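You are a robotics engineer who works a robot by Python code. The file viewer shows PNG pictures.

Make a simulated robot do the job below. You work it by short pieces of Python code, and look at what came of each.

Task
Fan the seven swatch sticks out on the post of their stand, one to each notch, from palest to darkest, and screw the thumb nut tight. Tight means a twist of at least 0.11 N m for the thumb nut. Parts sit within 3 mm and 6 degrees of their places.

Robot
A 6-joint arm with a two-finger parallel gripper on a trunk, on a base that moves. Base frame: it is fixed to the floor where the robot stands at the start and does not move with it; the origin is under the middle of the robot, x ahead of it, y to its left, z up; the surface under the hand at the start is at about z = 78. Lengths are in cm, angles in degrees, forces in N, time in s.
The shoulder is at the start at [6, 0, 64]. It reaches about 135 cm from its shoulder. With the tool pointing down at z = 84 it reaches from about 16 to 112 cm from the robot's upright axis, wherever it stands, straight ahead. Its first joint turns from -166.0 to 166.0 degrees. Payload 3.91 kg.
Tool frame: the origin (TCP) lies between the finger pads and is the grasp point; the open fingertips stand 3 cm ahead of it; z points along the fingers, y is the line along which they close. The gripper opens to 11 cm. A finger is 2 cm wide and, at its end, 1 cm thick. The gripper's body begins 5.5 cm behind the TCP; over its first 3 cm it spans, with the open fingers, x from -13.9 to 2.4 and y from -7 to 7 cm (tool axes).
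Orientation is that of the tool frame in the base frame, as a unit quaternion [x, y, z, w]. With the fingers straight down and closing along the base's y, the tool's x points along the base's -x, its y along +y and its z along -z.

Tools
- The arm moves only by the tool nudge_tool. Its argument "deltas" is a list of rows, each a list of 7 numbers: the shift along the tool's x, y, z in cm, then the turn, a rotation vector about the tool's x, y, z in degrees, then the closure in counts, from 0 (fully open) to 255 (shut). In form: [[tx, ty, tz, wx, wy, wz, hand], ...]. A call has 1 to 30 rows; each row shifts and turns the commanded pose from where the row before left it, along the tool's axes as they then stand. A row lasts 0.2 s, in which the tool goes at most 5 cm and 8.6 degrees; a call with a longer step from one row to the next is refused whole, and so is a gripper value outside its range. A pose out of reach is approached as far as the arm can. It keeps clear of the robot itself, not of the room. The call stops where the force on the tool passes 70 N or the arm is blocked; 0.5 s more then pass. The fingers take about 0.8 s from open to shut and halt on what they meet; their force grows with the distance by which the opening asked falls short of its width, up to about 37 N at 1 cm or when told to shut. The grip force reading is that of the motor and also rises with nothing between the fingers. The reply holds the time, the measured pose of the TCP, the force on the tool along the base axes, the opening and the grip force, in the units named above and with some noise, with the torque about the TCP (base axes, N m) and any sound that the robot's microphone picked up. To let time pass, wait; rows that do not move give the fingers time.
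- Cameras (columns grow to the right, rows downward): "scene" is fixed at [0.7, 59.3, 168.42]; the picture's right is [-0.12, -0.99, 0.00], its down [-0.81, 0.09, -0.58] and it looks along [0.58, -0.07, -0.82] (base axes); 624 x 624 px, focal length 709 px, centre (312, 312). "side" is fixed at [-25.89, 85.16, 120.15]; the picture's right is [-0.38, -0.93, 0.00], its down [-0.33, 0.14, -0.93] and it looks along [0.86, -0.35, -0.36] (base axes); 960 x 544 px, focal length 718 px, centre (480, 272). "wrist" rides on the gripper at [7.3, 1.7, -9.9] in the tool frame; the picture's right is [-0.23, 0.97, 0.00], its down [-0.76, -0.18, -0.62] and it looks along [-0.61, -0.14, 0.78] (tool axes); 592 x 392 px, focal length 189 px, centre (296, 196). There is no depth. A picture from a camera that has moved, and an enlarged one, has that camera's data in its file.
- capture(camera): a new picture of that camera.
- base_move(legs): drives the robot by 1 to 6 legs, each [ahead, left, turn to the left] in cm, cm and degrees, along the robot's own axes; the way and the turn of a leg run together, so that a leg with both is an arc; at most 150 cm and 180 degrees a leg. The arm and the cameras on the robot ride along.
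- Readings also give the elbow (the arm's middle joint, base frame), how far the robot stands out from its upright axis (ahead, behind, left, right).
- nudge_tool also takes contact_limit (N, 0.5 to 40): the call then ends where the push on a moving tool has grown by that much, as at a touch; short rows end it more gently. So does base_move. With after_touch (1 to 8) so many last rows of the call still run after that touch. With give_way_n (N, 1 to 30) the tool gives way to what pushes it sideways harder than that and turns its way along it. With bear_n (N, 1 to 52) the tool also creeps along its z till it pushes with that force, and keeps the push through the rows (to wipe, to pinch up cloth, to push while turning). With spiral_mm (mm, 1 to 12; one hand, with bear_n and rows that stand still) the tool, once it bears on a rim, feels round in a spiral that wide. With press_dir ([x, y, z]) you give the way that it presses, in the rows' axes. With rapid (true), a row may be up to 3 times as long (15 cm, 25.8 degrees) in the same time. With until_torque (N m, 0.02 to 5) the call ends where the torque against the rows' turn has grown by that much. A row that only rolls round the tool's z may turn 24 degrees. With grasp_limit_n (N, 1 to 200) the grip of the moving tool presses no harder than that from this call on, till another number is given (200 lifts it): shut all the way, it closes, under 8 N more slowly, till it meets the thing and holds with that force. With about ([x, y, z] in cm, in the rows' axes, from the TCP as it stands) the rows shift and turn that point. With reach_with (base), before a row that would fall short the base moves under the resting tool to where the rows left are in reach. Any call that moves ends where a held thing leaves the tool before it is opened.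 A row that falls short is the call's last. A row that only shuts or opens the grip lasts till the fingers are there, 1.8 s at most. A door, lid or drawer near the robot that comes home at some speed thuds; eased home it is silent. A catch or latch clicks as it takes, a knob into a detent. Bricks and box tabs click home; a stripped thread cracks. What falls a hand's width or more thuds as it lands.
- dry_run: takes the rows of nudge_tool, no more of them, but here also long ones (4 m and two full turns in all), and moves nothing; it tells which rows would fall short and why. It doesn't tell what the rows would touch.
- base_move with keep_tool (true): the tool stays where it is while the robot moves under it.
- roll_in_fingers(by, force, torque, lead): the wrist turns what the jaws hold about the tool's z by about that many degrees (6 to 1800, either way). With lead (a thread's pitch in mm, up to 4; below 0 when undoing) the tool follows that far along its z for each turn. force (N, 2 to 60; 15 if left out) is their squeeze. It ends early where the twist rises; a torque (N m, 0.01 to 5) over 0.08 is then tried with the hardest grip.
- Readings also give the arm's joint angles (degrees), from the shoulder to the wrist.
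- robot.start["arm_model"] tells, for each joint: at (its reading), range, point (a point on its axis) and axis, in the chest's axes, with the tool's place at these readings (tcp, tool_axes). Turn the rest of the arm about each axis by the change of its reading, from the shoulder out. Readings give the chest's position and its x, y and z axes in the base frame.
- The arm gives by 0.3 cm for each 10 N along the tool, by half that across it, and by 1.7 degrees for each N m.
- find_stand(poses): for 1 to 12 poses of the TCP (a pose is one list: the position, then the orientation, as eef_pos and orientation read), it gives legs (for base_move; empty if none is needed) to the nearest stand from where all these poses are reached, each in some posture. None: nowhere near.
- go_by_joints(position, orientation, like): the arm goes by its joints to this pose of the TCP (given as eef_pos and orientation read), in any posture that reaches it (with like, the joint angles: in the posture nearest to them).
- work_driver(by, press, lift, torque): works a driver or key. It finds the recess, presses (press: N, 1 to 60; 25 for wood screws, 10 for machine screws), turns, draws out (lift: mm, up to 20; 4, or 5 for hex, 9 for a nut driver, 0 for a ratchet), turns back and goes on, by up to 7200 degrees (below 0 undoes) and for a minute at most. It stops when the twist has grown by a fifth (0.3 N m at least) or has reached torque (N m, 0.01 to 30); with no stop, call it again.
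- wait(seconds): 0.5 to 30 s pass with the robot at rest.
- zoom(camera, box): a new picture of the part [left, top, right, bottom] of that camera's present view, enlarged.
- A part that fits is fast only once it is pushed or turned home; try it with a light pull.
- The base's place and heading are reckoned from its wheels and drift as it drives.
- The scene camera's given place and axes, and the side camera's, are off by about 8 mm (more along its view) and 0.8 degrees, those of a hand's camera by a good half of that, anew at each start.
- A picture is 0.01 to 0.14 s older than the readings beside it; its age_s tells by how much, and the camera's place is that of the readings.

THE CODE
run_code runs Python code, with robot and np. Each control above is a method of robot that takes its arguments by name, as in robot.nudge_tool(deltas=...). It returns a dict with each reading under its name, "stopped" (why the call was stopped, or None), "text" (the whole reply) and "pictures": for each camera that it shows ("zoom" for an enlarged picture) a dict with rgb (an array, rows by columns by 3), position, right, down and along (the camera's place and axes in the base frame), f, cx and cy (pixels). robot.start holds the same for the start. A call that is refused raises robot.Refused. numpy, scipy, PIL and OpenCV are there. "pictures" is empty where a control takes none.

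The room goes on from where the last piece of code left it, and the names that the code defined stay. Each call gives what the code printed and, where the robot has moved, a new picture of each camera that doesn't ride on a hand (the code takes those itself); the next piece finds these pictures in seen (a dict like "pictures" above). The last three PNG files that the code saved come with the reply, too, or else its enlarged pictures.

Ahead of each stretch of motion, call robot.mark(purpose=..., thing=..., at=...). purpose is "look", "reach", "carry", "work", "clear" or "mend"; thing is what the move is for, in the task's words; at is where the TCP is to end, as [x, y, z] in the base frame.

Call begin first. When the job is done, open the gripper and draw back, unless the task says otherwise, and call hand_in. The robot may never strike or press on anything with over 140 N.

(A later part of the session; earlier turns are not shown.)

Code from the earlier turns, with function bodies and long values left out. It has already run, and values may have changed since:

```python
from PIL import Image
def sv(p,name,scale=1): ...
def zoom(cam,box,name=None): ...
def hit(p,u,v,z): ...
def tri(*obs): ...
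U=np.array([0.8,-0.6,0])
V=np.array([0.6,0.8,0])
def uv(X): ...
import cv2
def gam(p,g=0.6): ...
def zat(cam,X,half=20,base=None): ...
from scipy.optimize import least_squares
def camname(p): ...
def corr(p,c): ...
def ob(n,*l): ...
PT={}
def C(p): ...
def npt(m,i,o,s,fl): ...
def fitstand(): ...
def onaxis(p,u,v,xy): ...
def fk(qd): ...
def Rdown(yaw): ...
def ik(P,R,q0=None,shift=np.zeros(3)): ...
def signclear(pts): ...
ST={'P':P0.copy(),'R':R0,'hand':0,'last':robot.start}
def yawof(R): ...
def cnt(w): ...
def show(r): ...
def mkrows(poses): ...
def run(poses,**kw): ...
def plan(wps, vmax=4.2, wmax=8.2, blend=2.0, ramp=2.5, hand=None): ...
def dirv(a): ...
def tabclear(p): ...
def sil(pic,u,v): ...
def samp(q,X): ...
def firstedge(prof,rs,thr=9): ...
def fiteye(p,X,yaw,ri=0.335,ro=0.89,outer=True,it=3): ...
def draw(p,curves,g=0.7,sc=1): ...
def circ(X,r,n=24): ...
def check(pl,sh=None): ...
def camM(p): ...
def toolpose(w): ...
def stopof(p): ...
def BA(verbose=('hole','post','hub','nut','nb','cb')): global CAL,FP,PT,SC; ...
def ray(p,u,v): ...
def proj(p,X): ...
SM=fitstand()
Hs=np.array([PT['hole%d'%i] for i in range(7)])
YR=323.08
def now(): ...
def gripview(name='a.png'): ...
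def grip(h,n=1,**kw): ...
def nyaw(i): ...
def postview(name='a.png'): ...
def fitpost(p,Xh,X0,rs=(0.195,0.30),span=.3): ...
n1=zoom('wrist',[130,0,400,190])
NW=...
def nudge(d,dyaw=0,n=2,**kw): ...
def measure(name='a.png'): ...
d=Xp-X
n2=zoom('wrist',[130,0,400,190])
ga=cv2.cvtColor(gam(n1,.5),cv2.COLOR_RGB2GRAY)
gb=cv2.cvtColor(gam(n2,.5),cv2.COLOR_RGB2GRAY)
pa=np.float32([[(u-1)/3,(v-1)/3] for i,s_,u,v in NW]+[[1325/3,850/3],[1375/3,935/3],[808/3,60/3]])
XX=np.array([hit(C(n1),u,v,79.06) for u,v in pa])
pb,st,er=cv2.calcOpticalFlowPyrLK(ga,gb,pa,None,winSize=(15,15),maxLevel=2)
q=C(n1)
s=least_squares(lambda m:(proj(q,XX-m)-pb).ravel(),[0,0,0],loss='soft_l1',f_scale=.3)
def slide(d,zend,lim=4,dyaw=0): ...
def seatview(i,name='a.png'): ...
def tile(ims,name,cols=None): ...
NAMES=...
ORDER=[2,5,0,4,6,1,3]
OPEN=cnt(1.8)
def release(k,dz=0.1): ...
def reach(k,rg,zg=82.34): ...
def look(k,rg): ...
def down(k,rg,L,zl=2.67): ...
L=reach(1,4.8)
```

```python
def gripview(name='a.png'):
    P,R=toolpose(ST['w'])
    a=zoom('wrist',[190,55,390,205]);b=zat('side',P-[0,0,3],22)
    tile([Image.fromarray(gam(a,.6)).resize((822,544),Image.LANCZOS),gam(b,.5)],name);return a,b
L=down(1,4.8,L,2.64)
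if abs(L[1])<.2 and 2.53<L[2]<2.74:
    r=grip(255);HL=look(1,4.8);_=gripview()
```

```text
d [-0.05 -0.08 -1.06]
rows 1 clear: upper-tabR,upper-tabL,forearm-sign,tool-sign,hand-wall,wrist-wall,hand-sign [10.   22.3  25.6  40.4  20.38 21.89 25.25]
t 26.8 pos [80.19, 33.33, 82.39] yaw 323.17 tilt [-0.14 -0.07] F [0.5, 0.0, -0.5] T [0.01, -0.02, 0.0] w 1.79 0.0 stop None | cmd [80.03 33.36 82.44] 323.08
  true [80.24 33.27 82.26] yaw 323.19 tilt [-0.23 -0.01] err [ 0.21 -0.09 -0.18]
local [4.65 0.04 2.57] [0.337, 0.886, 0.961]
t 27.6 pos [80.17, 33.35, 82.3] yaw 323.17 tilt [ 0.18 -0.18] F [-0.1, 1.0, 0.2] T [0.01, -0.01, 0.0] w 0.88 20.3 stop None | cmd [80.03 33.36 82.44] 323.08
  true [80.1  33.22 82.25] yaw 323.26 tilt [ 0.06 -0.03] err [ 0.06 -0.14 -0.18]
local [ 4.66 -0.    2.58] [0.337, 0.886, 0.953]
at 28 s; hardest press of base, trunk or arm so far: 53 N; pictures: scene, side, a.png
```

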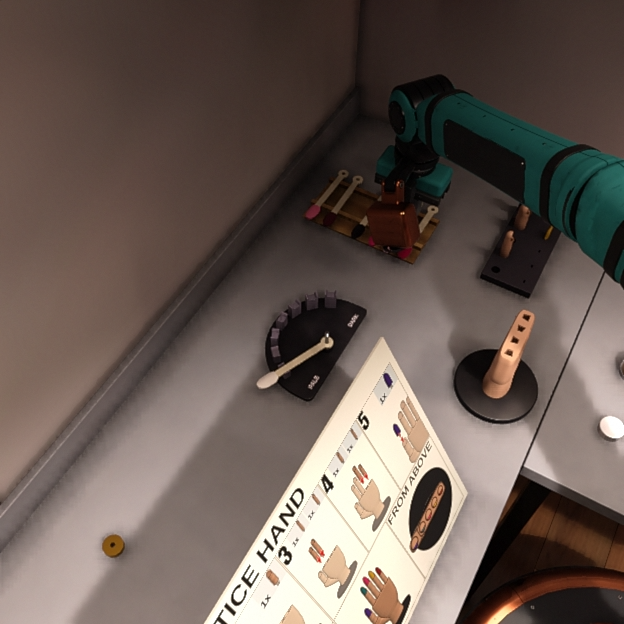

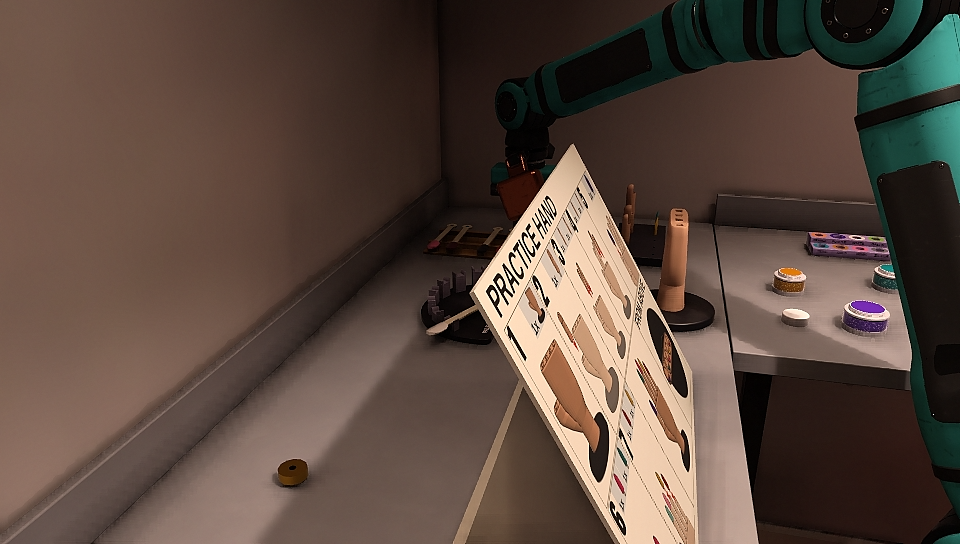

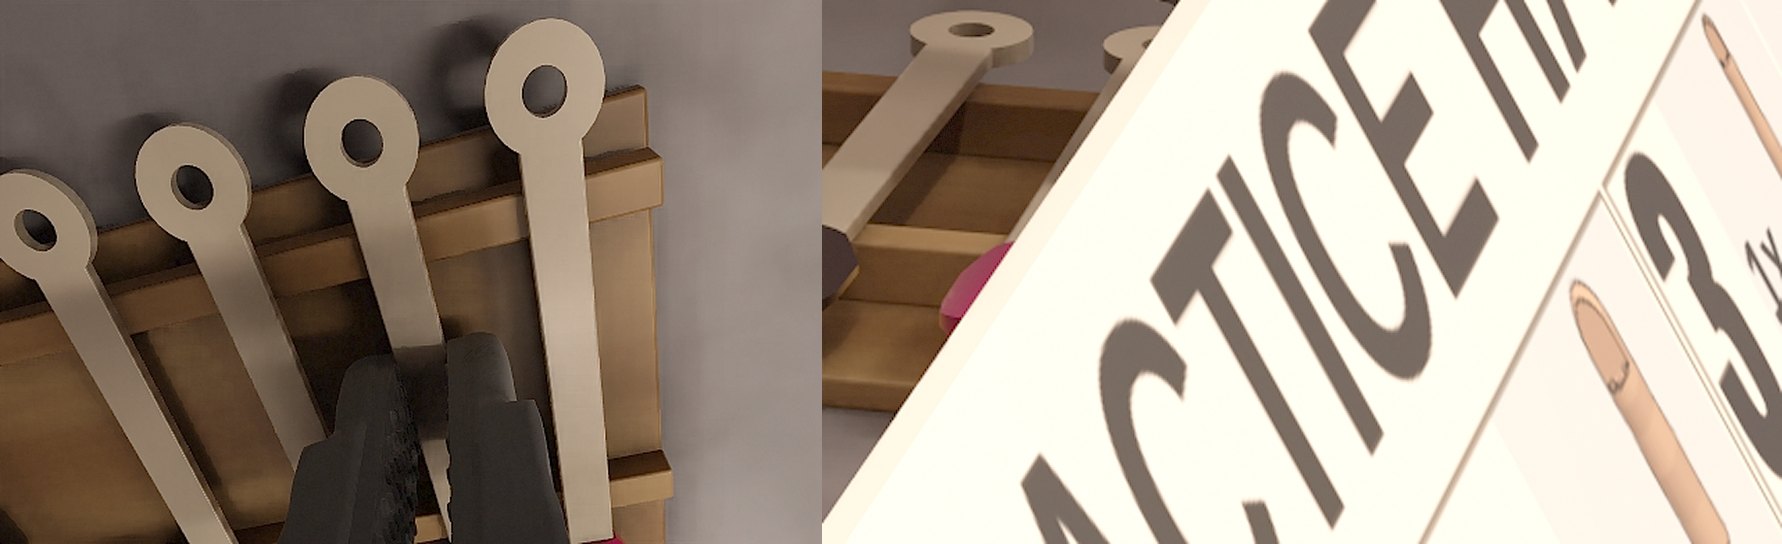

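```python
ST['P']=np.array([80.17,33.31,82.34]);POST=np.array([57.2,49.92,83.05])
def now(gain=0.5):
    w=robot.capture(camera='wrist')['pictures']['wrist'];P,R=toolpose(w);ST['w']=w
    if ST.get('upd') is not ST['last']:
        e=0.4*P+0.6*np.array(ST['last']['eef_pos'])-ST['P'];ST['P']=ST['P']+gain*e;ST['upd']=ST['last'];print('  cam',P,'yaw %.2f'%yawof(R),'est',ST['P'])
    return P,R
def measure(name='a.png'):
    P,R=now();Xh=P+R.apply(HL)
    a=zat('wrist',Xh,30,C(ST['w']));X,px,inf=fiteye(a,Xh,yawof(R))
    b=zat('wrist',Xh,12,C(ST['w']));c=zat('scene',PT['post'],30)
    Xp,pp,s=fitpost(b,X,POST+(P-ST['P']),rs=(.195,.29))
    print('local',R.inv().apply(X-P),inf.tolist(),'post',Xp-(P-ST['P']),round(s),'diff',np.round(Xp-X,3).tolist())
    tile([gam(ST['w'],.6),draw(b,[(circ(X,inf[0]),'lime'),(circ(Xp,.195),'red')]),Image.fromarray(gam(c,.6)).resize((392,392))],name)
    return Xp-X
def carry(k):
    y=nyaw(k);Tg=POST+[0,0,0.6]-Rdown(y).apply(HL);P1=ST['P']
    pl=plan([[P1[0],P1[1],87.5,YR],[*((P1+Tg)/2)[:2],91,(YR+y)/2],[Tg[0]+.7,Tg[1]-.3,88.8,y],[*Tg,y]],blend=3.5,vmax=3.5,ramp=3)
    check(pl)
    robot.mark(purpose='carry',thing=NAMES[k],at=[float(Tg[0]),float(Tg[1]),float(82.95+.31*k)])
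    r=run(pl);return measure()
d=carry(1)
```

```text
rows 14 clear: upper-tabR,upper-tabL,forearm-sign,tool-sign,hand-wall,wrist-wall,hand-sign [10.   22.3   8.7  16.8   7.31 18.97 13.4 ]
t 30.8 pos [56.36, 54.49, 86.31] yaw 277.87 tilt [ 0.1  -0.24] F [-0.2, 0.9, -1.0] T [-0.01, -0.01, 0.0] w 0.88 20.9 stop None | cmd [56.56 54.54 86.23] 277.87
  cam [56.46 54.33 86.34] yaw 277.83 est [56.48 54.48 86.28]
local [4.66 0.   2.58] [0.339, 0.896, 0.758] post [57.25 50.   83.05] 299 diff [0.138, 0.142, -0.653]
at 31 s; hardest press of base, trunk or arm so far: 53 N; pictures: scene, side, a.png
```

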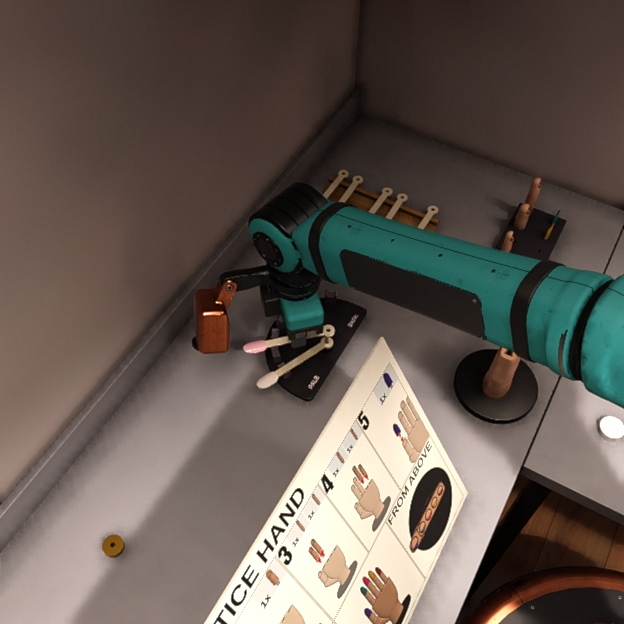

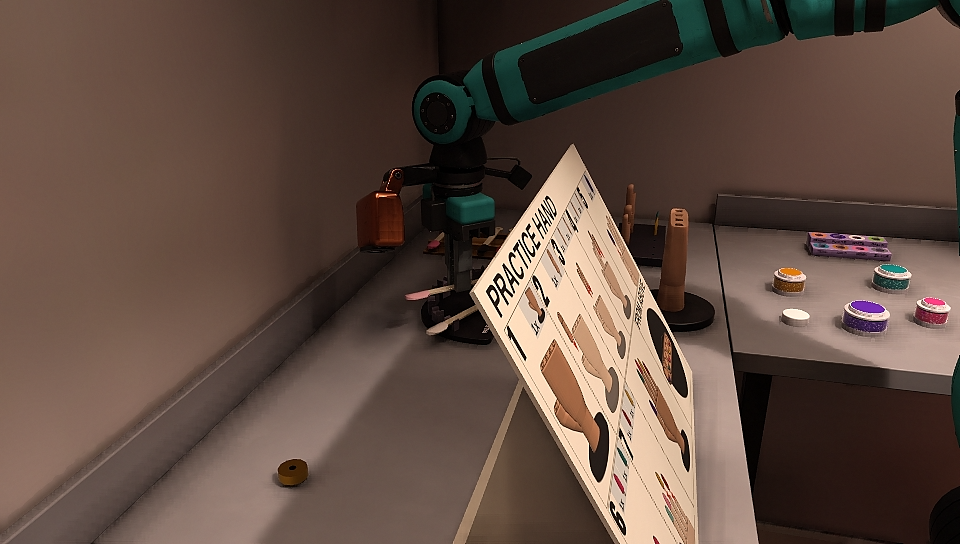

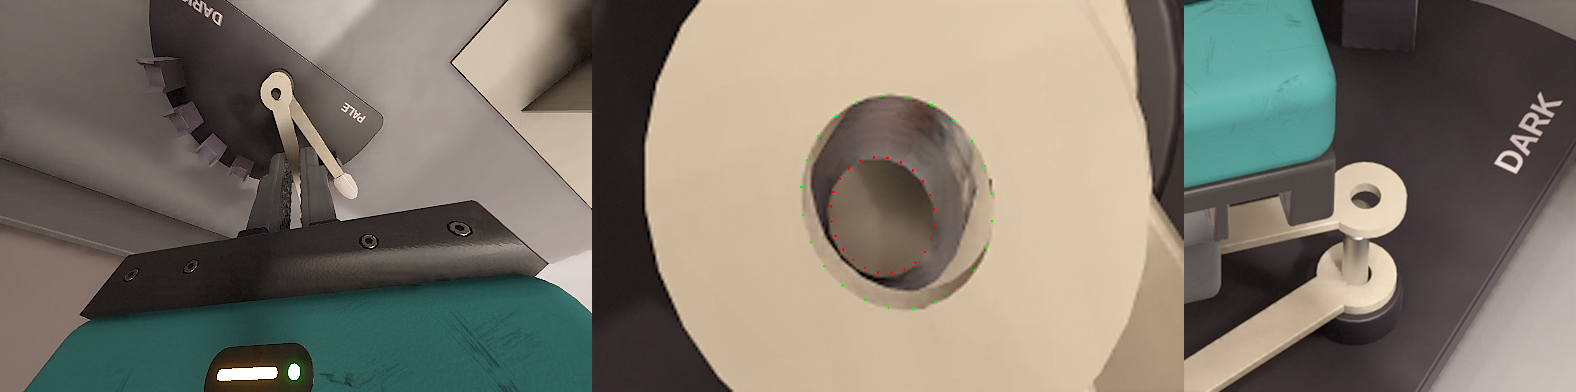

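```python
def seat(k,d):
    for it in range(2):
        if np.hypot(*d[:2])<0.09: break
        nudge([d[0],d[1],min(0,(d[2]+0.45)*0.7)]);d=measure('b.png')
    assert np.hypot(*d[:2])<0.1,d
    zend=79.98+0.311*k+max(HL[2]+0.31,3.0)+0.05
    r=slide(d,zend);now();seatview(k);return r
r=seat(1,d)
```

```text
t 31.5 pos [56.58, 54.63, 86.18] yaw 277.95 tilt [ 0.09 -0.08] F [-0.2, -0.8, 0.4] T [0.0, 0.01, -0.01] w 0.88 21.2 stop None | cmd [56.62 54.62 86.13] 277.87
  cam [56.47 54.6  86.08] yaw 278.06 est [56.58 54.62 86.14]
local [4.66 0.   2.58] [0.34, 0.894, 0.917] post [57.26 49.96 83.05] 351 diff [0.031, -0.043, -0.504]
rows 1 clear: upper-tabR,upper-tabL,forearm-sign,tool-sign,hand-wall,wrist-wall,hand-sign [13.3  24.6   7.   16.8   7.26 18.97 15.1 ]
t 34.3 pos [56.7, 54.63, 84.19] yaw 277.70 tilt [ 0.01 -0.16] F [-1.3, -0.6, 0.3] T [-0.01, 0.02, -0.05] w 0.88 21.0 stop stopped in row 12: the force on the tool changed by as much as was asked; the commanded pose now lies on the row's line, as far along as the tool got | cmd [56.7  54.63 84.19] 277.70
  cam [56.66 54.66 84.27] yaw 277.85 est [56.69 54.64 84.21]
at 34 s; hardest press of base, trunk or arm so far: 53 N; pictures: scene, side, b.png, a.png
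```

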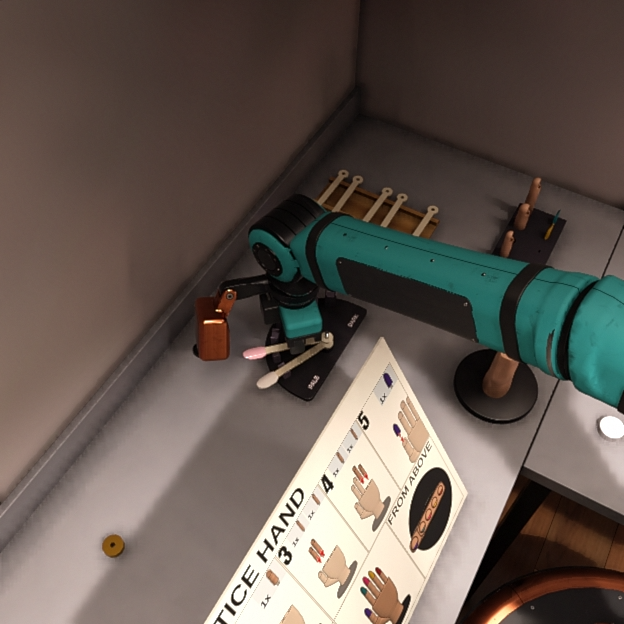

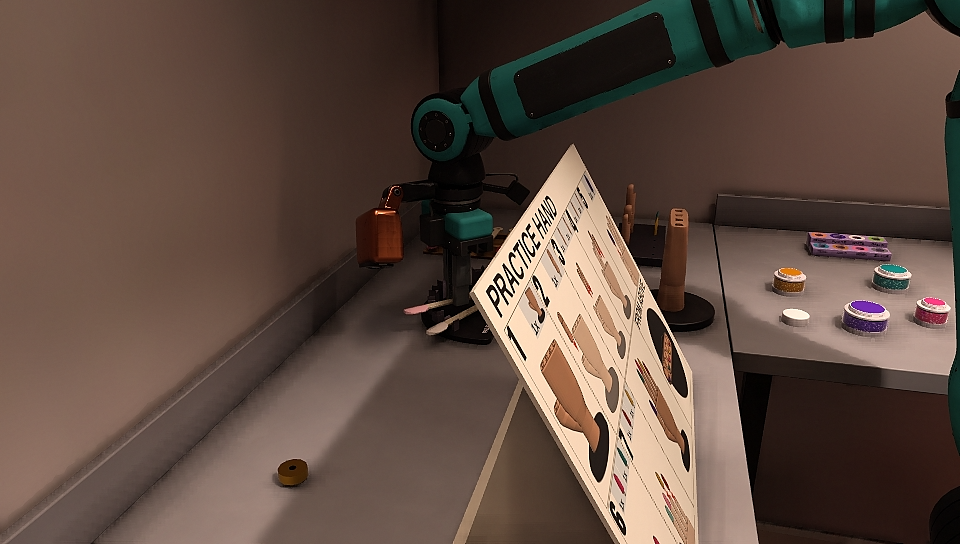

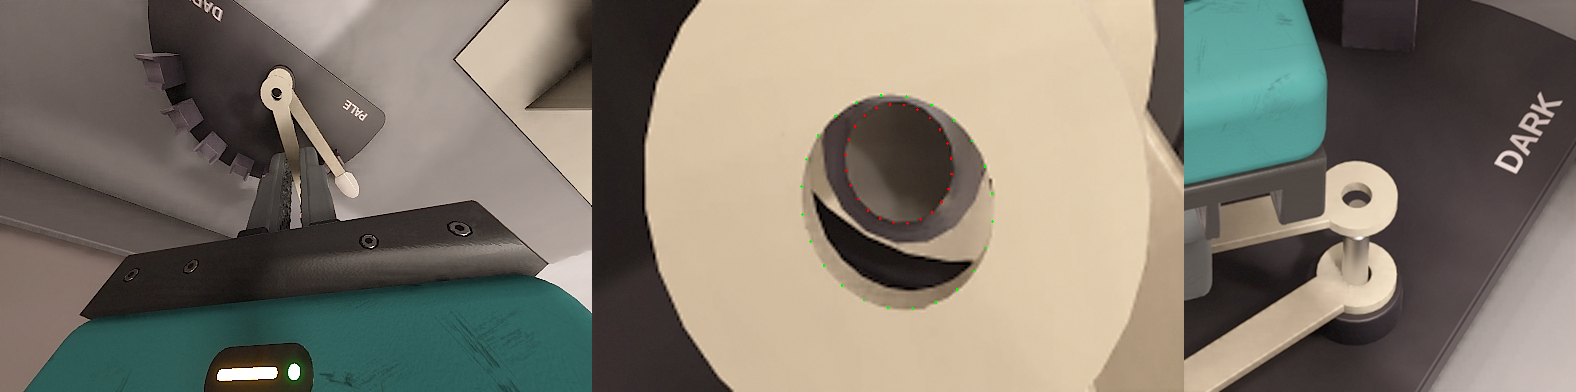

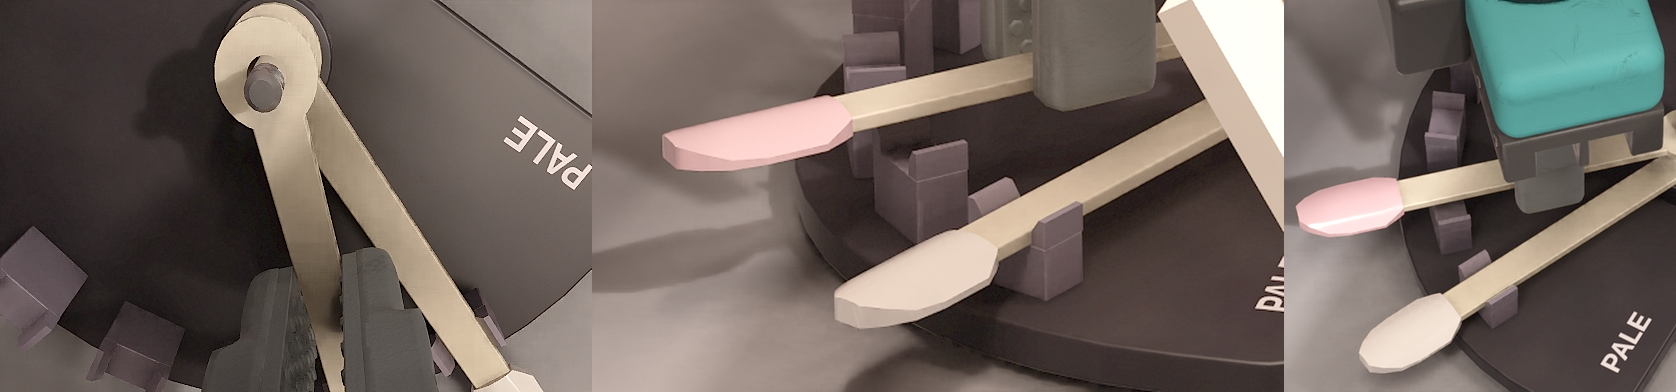

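```python
ST['R']=Rdown(277.85)
r=nudge([-0.07,-0.04,83.34-ST['P'][2]],n=5,contact_limit=6);now();_=seatview(1)
```

```text
t 35.7 pos [56.63, 54.58, 83.48] yaw 277.95 tilt [0.08 0.09] F [-3.6, -1.5, 3.5] T [0.1, 0.12, -0.02] w 0.88 21.1 stop None | cmd [56.62 54.6  83.34] 277.85
  cam [56.69 54.61 83.44] yaw 277.88 est [56.64 54.59 83.4 ]
at 36 s; hardest press of base, trunk or arm so far: 53 N; pictures: scene, side, a.png
```

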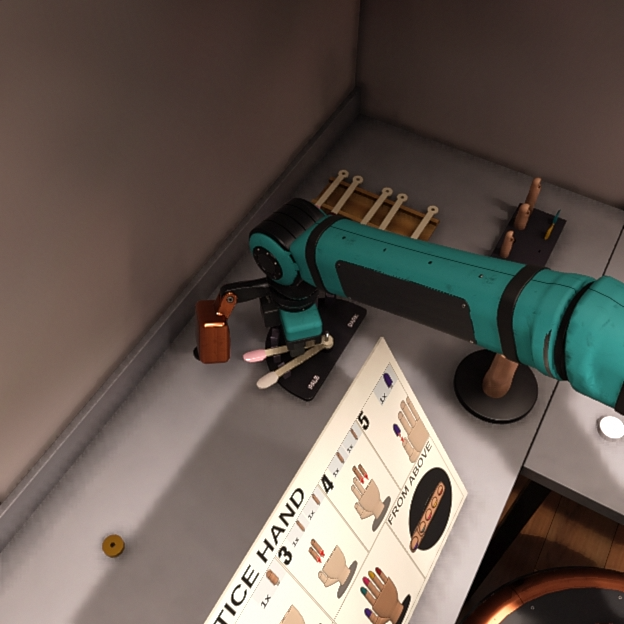

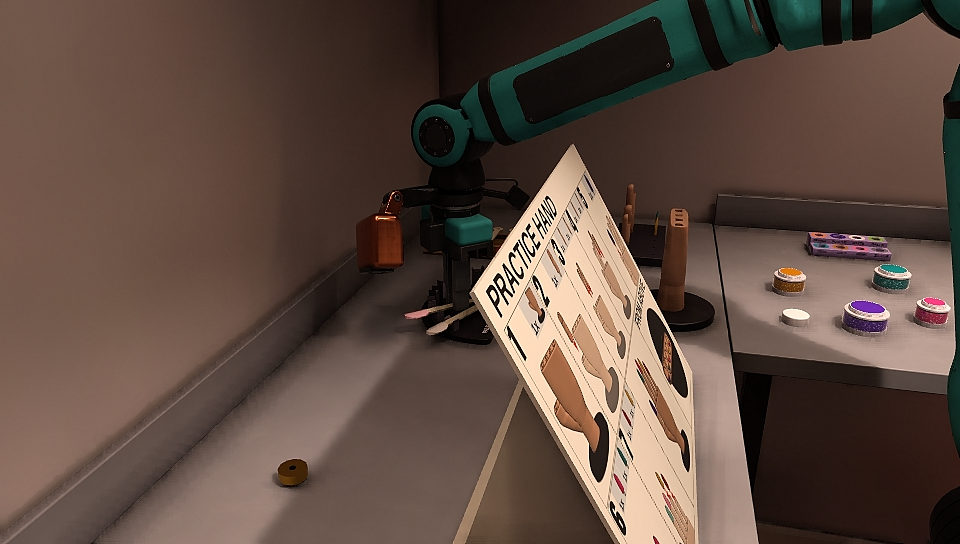

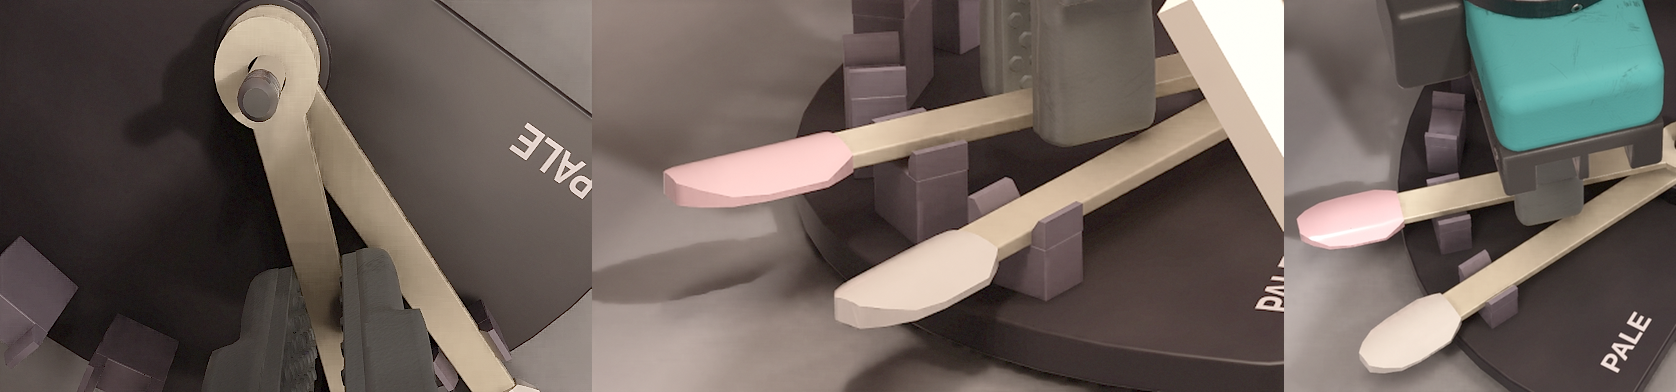

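```python
def notchpts(i):
    a=SM[3]+i*SM[4];e=dirv(a);t=dirv(a+90);O=np.array([*SM[:2],SM[2]+SM[8]+i*SM[9]]);return O,e,t
O,e,t=notchpts(1)
s1=zat('scene',O+8*e,17);s2=zat('side',O+8*e,12)
ideal=np.array([O+e*r_+t*s_*.45+[0,0,.3] for r_ in np.arange(5,9.1,.25) for s_ in (1,-1)])
tile([draw(s1,[(ideal,'lime')],.5),draw(s2,[(ideal,'lime')],.5)],'a.png')
```

```text
at 36 s; hardest press of base, trunk or arm so far: 53 N; pictures: a.png
```

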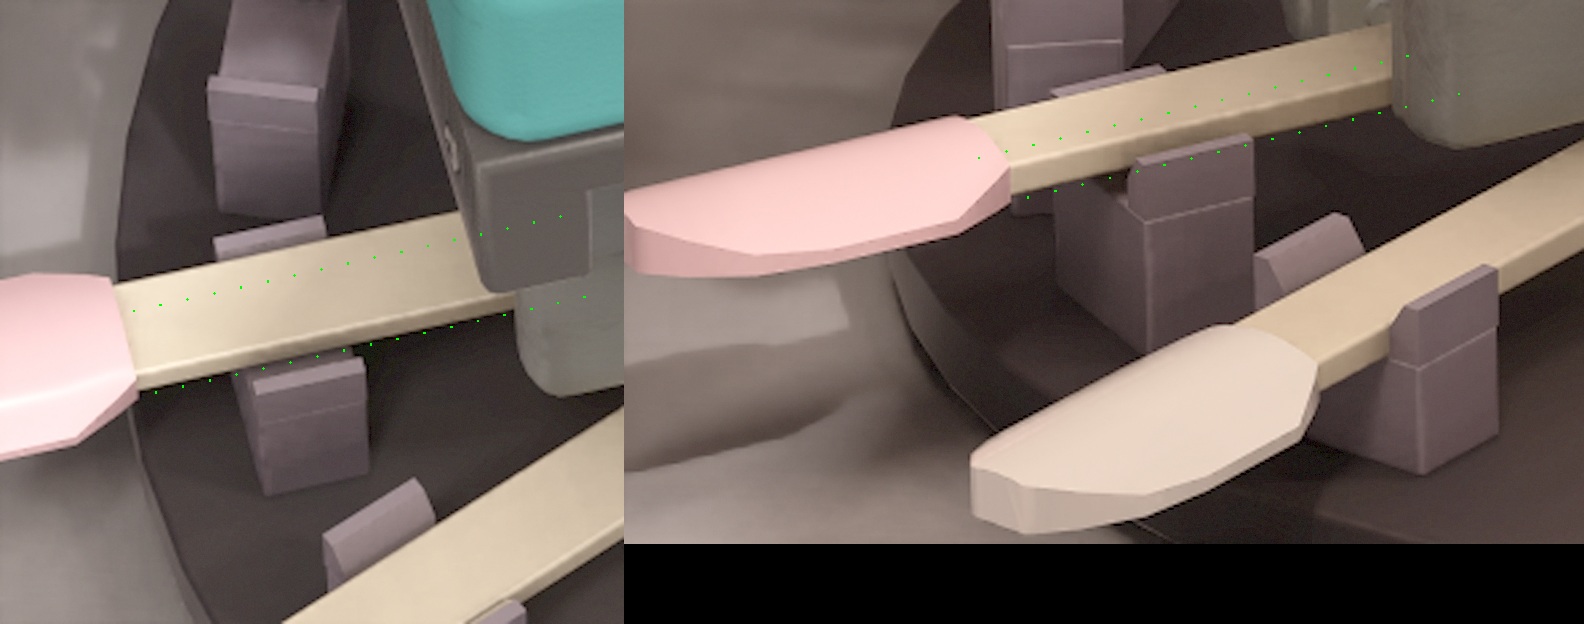

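```python
r=nudge([-0.12,-0.05,-0.03],n=2,contact_limit=6);now()
s1=zat('scene',O+8*e,17);s2=zat('side',O+8*e,12)
tile([draw(s1,[(ideal,'lime')],.5),draw(s2,[(ideal,'lime')],.5)],'a.png')
```

```text
t 36.2 pos [56.57, 54.6, 83.23] yaw 277.95 tilt [0. 0.] F [-1.6, -0.5, 3.0] T [-0.02, 0.03, 0.05] w 0.88 20.9 stop None | cmd [56.52 54.54 83.37] 277.85
  cam [56.58 54.62 83.28] yaw 278.00 est [56.55 54.57 83.31]
at 36 s; hardest press of base, trunk or arm so far: 53 N; pictures: scene, side, a.png
```

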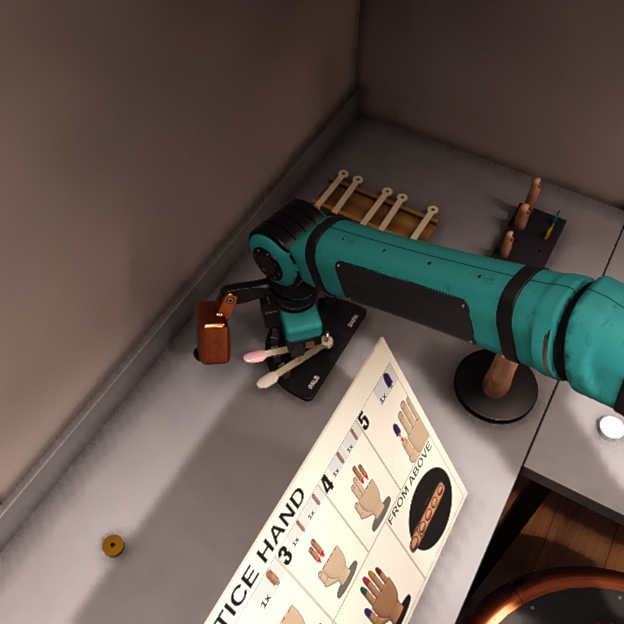

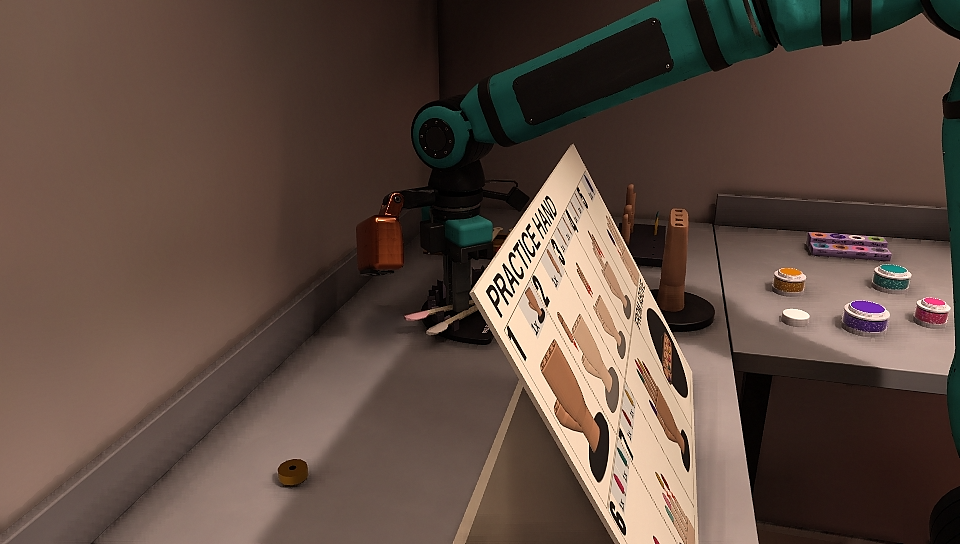

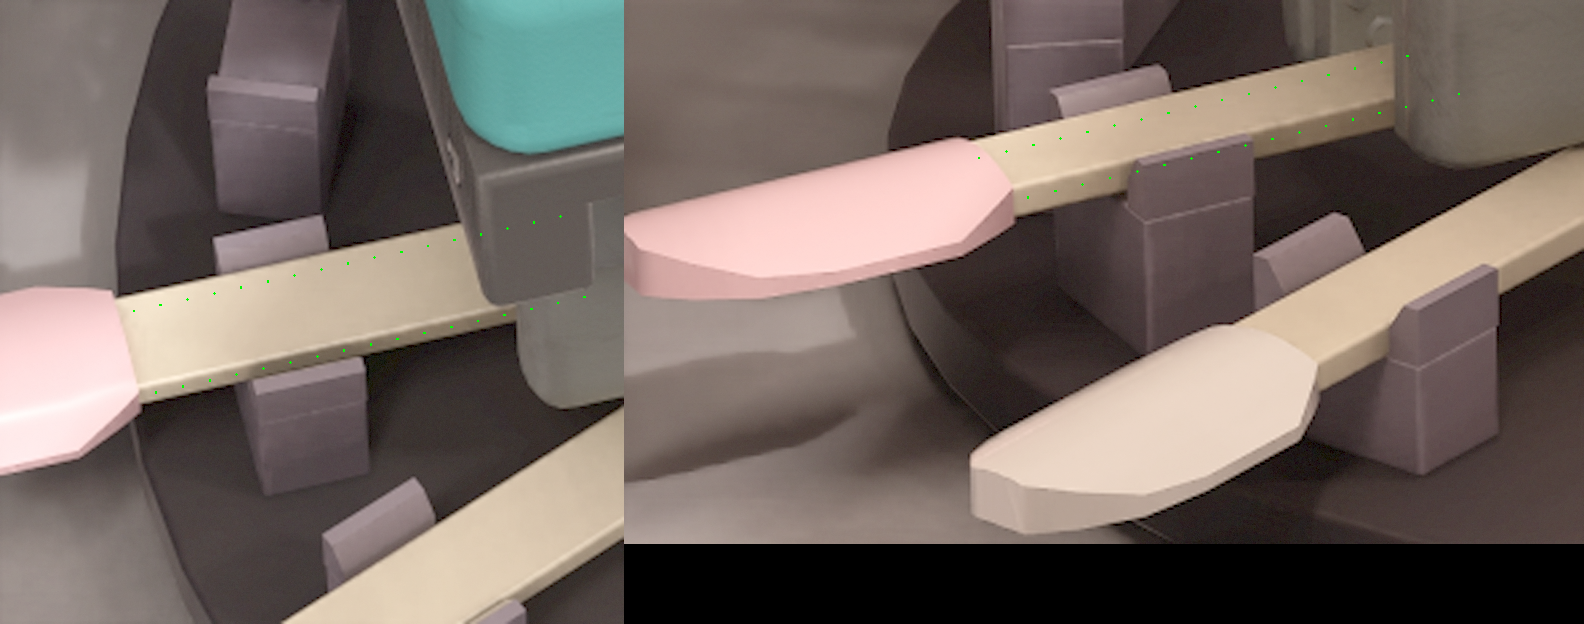

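```python
POST=np.array([57.18,49.92,83.05])
def reach(k,rg,zg=82.4):
    G=Hs[ORDER[k]]-rg*dirv(YR);P1=ST['P'];y=yawof(ST['R'])
    M=(P1+G)/2;M=M-V*max(0,M@V-77.5)
    A=G-U*.5-V*max(0,G@V-87.5)
    pl=plan([[P1[0],P1[1],87.6+.31*k,y],[M[0],M[1],91.5,y+(YR-y)*.55],[A[0],A[1],87.5,YR],[G[0],G[1],83.5,YR]],blend=3.5,vmax=3.8,ramp=3)
    check(pl)
    robot.mark(purpose='reach',thing=NAMES[k],at=[float(G[0]),float(G[1]),zg])
    r=run(pl)
    if r['stopped']: return None
    return look(k,rg)
r=release(1,-0.15)
L=reach(2,5.5)
sv({'rgb':gam(zoom('scene',[235,260,385,410]),.7)},'b.png');_=gripview()
```

```text
t 36.9 pos [56.64, 54.4, 83.42] yaw 277.95 tilt [ 0.01 -0.16] F [-0.2, 0.7, 0.0] T [-0.03, -0.01, 0.01] w 1.81 0.1 stop None | cmd [56.55 54.57 83.46] 277.85
rows 14 clear: upper-tabR,upper-tabL,forearm-sign,tool-sign,hand-wall,wrist-wall,hand-sign [ 8.5  17.2   7.4  16.8   5.86  7.37 13.63]
t 40.2 pos [88.21, 45.37, 83.38] yaw 323.06 tilt [ 0.11 -0.04] F [0.6, 0.3, 0.0] T [-0.01, -0.06, 0.01] w 1.81 0.2 stop None | cmd [88.19 45.4  83.5 ] 323.08
  cam [88.3  45.4  83.47] yaw 323.28 est [88.22 45.39 83.46]
local [5.4  0.03 3.71] [0.338, 0.892, 0.898]
at 40 s; hardest press of base, trunk or arm so far: 53 N; pictures: scene, side, b.png, a.png
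```

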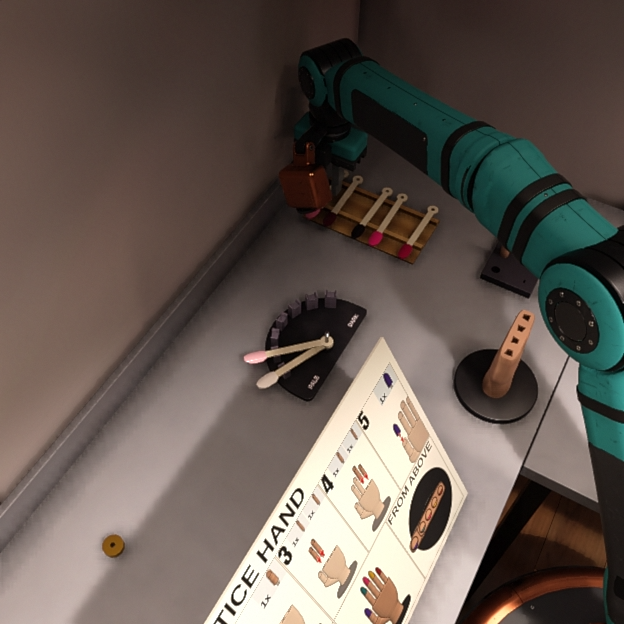

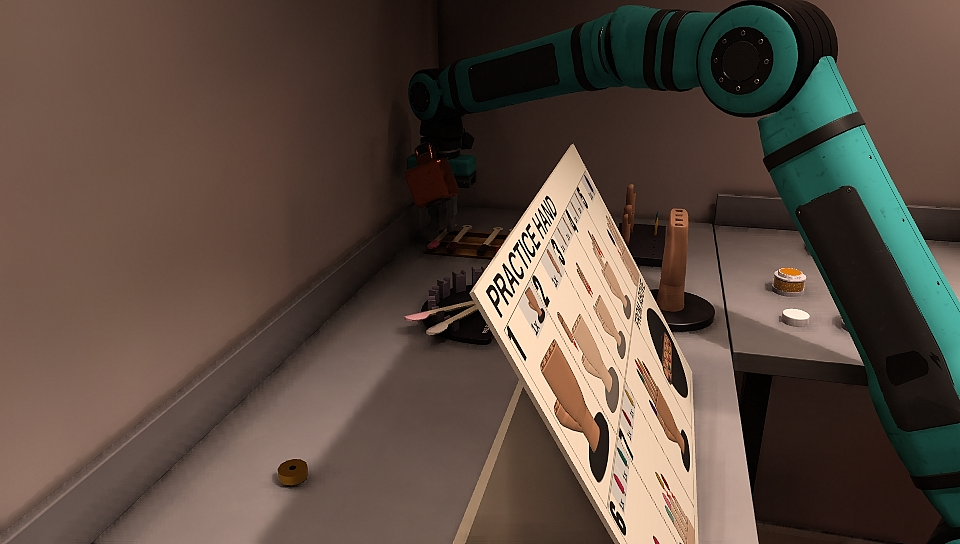

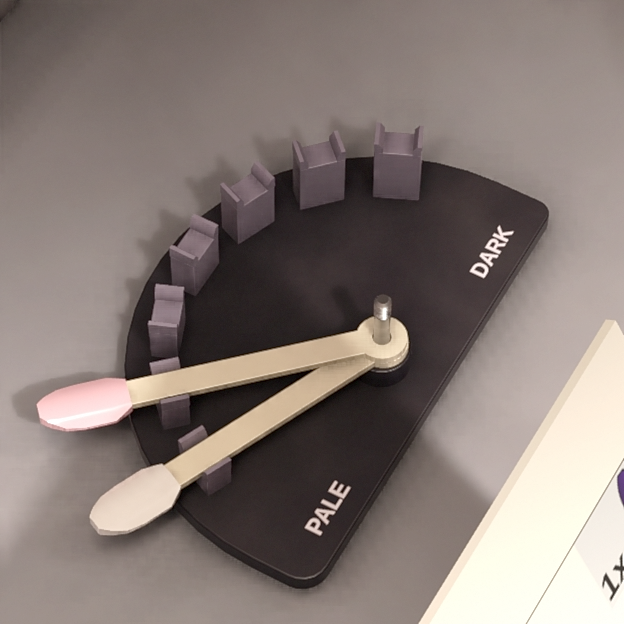

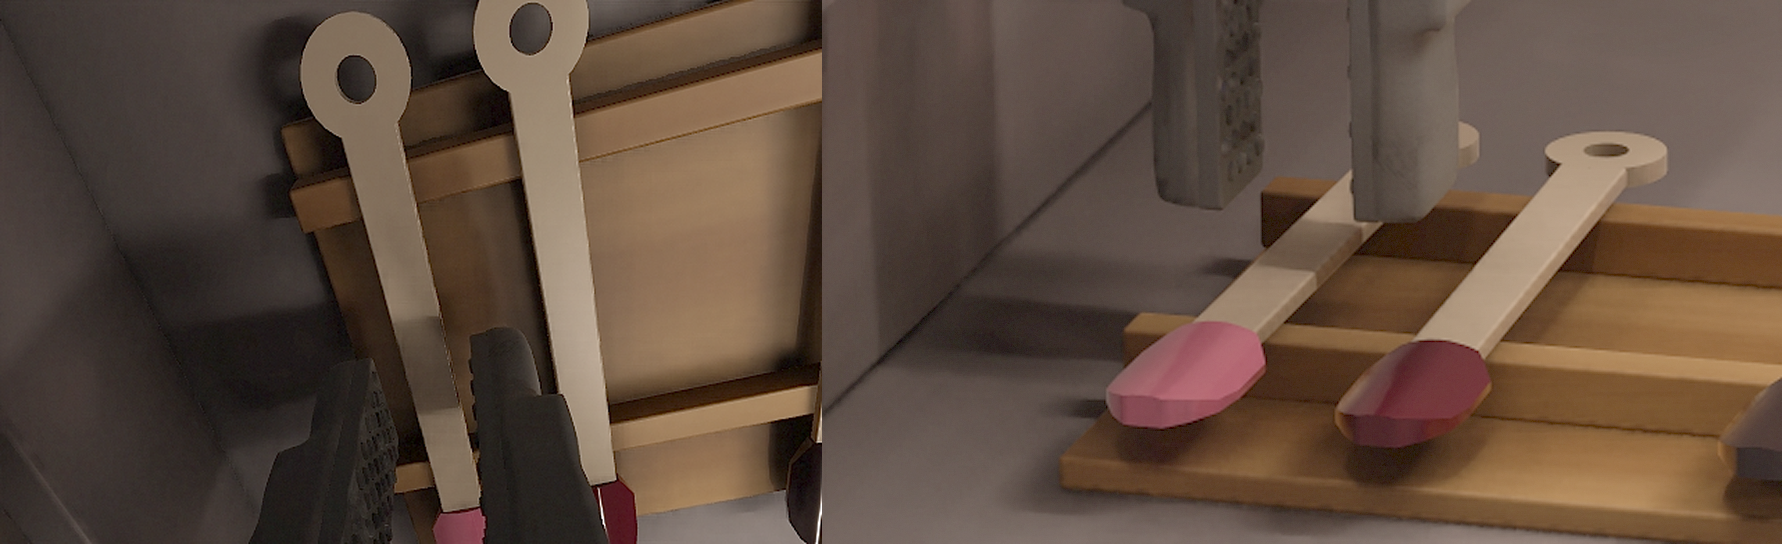

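```python
def carry(k):
    y=nyaw(k);Tg=POST+[0,0,0.6]-Rdown(y).apply(HL);P1=ST['P']
    M=(P1+Tg)/2;M=M-V*max(0,M@V-77.5);A=P1-V*max(0,P1@V-88)
    B=Tg+U*.6-V*.3
    pl=plan([[A[0],A[1],87.3,YR],[M[0],M[1],91,YR+(y-YR)*.47],[B[0],B[1],88.8,y],[*Tg,y]],blend=3.5,vmax=3.5,ramp=3)
    check(pl)
    robot.mark(purpose='carry',thing=NAMES[k],at=[float(Tg[0]),float(Tg[1]),float(82.95+.31*k)])
    r=run(pl);return measure()
def take(k,rg,L):
    global HL
    L=down(k,rg,L,2.70)
    assert abs(L[1])<.2 and 2.53<L[2]<2.76,L
    r=grip(255);HL=look(k,rg);_=gripview('c.png')
    assert 0.8<r['gripper_width']<0.95 and abs(HL[1])<.1
    return carry(k)
d=take(2,5.5,L)
```

```text
d [-0.09  0.05 -1.01]
rows 1 clear: upper-tabR,upper-tabL,forearm-sign,tool-sign,hand-wall,wrist-wall,hand-sign [ 8.5  17.2  21.4  46.3   5.86  7.37 30.91]
t 41.4 pos [88.14, 45.39, 82.61] yaw 323.06 tilt [ 0.11 -0.04] F [0.6, 0.0, -0.2] T [0.01, 0.02, 0.0] w 1.81 0.1 stop None | cmd [88.13 45.44 82.45] 323.08
  cam [88.11 45.43 82.41] yaw 323.22 est [88.13 45.42 82.49]
local [ 5.54 -0.06  2.72] [0.337, 0.888, 0.898]
t 42.2 pos [88.07, 45.51, 82.35] yaw 323.06 tilt [ 0.07 -0.14] F [-0.7, 0.5, -0.2] T [0.01, -0.01, 0.02] w 0.89 22.2 stop None | cmd [88.13 45.42 82.49] 323.08
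  cam [88.11 45.45 82.46] yaw 323.12 est [88.11 45.45 82.44]
local [5.59 0.03 2.61] [0.341, 0.898, 0.913]
rows 15 clear: upper-tabR,upper-tabL,forearm-sign,tool-sign,hand-wall,wrist-wall,hand-sign [ 8.5  17.3   9.5  18.9   2.76  7.51 12.11]
t 45.7 pos [58.55, 55.38, 86.22] yaw 255.71 tilt [0.25 0.05] F [-0.4, 0.5, -0.2] T [0.01, 0.02, -0.01] w 0.89 21.8 stop None | cmd [58.59 55.33 86.26] 255.75
  cam [58.47 55.4  86.29] yaw 255.88 est [58.55 55.36 86.26]
local [5.58 0.02 2.61] [0.34, 0.892, 0.882] post [57.23 49.9  83.05] 329 diff [0.05, -0.052, -0.578]
at 46 s; hardest press of base, trunk or arm so far: 53 N; pictures: scene, side, c.png, a.png
```

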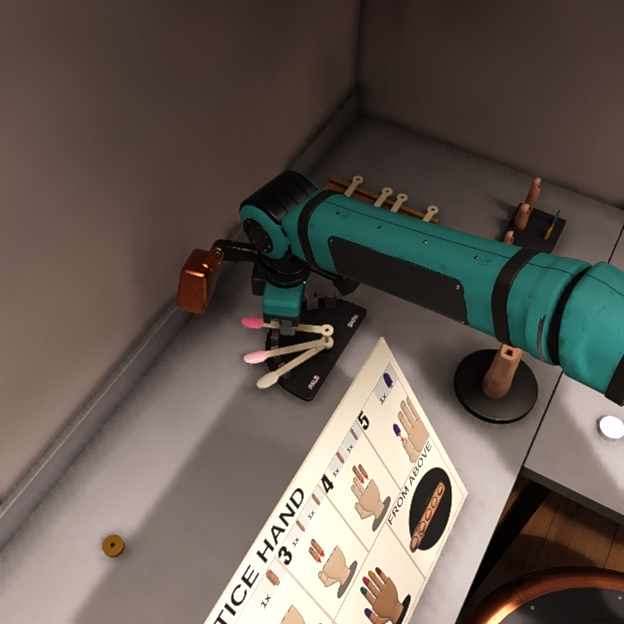

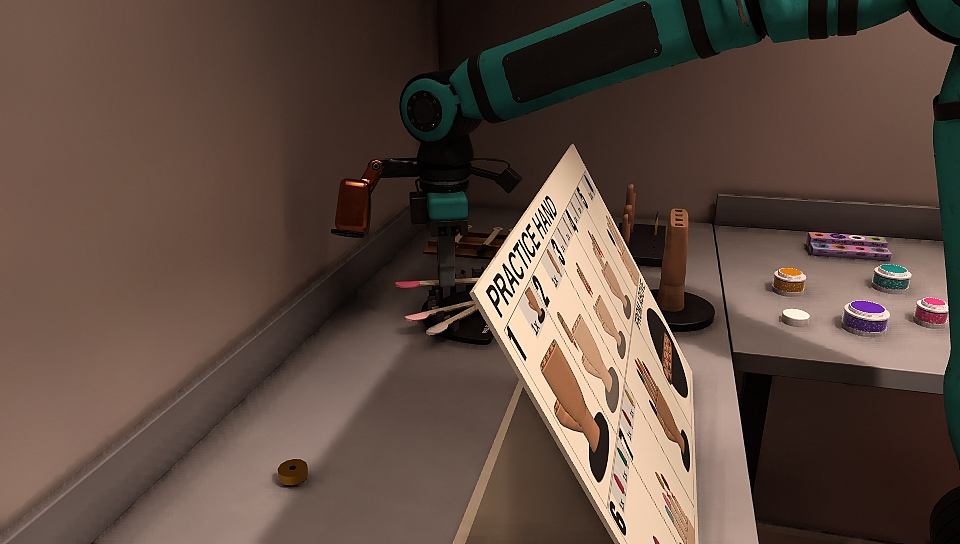

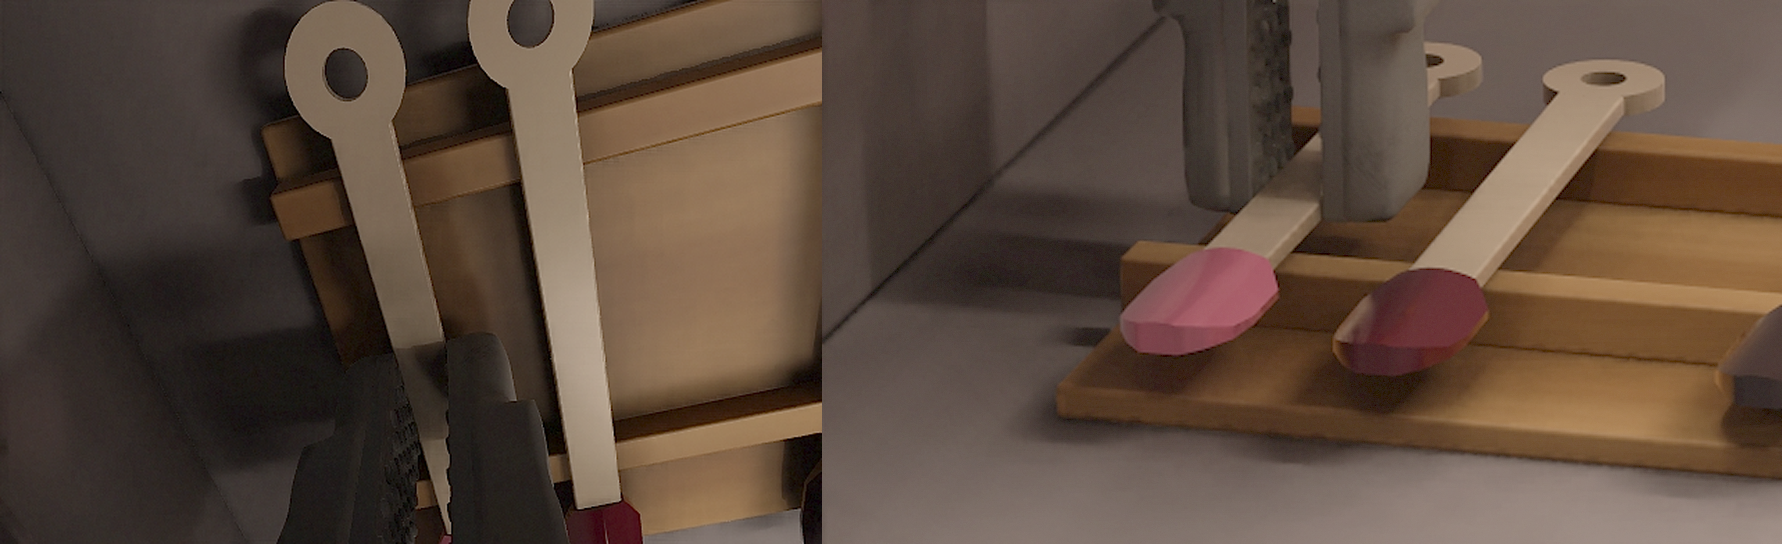

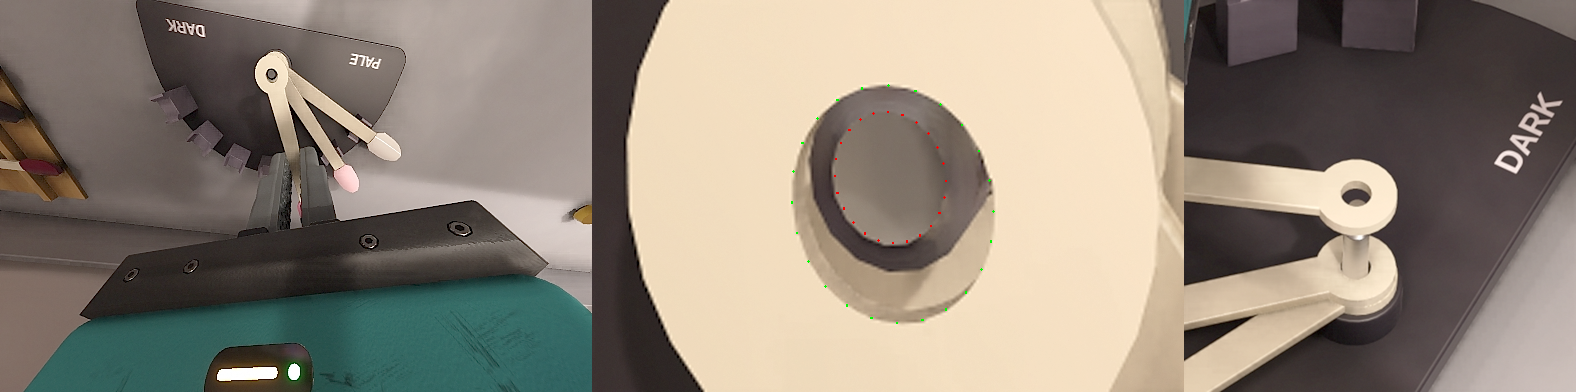

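```python
o1=zoom('scene',[160,215,280,335]);o2=zoom('side',[310,145,480,245]);Po,Ro=ST['P'].copy(),ST['R']
tile([gam(o1,.6),gam(o2,.6)],'c.png')
def slide(d,zend,lim=6,dyaw=0,drift=(-.06,-.03)):
    P=ST['P']+[d[0],d[1],0];R=Rdown(yawof(ST['R'])+dyaw);z0=P[2]
    zs=list(z0-np.array([0.03,0.15,0.3,0.45,0.6,0.8]))
    if zs[-1]-zend>0.8: zs+=list(np.linspace(zs[-1],zend+0.45,int(np.ceil((zs[-1]-zend-.45)/0.3))+1)[1:])+[zend+.25,zend+.1,zend]
    else: zs+=list(np.linspace(zs[-1],zend,int(np.ceil((zs[-1]-zend)/0.18))+1)[1:])
    pl=[(np.array([P[0]+drift[0]*(z0-z)/2.8,P[1]+drift[1]*(z0-z)/2.8,z]),R,ST['hand']) for z in zs];check(pl[-1:])
    return run(pl,contact_limit=lim)
r=seat(2,d)
```

```text
rows 1 clear: upper-tabR,upper-tabL,forearm-sign,tool-sign,hand-wall,wrist-wall,hand-sign [13.2  24.    8.   18.9   2.83 17.25 13.48]
t 48.3 pos [58.7, 55.31, 85.07] yaw 255.71 tilt [0.34 0.12] F [0.3, 2.4, -1.3] T [0.07, -0.03, -0.01] w 0.89 22.2 stop stopped in row 10: the force on the tool changed by as much as was asked; the commanded pose now lies on the row's line, as far along as the tool got | cmd [58.7  55.31 85.07] 255.71
  cam [58.6  55.35 84.99] yaw 255.79 est [58.68 55.32 85.05]
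at 48 s; hardest press of base, trunk or arm so far: 53 N; pictures: scene, side, c.png, a.png
```

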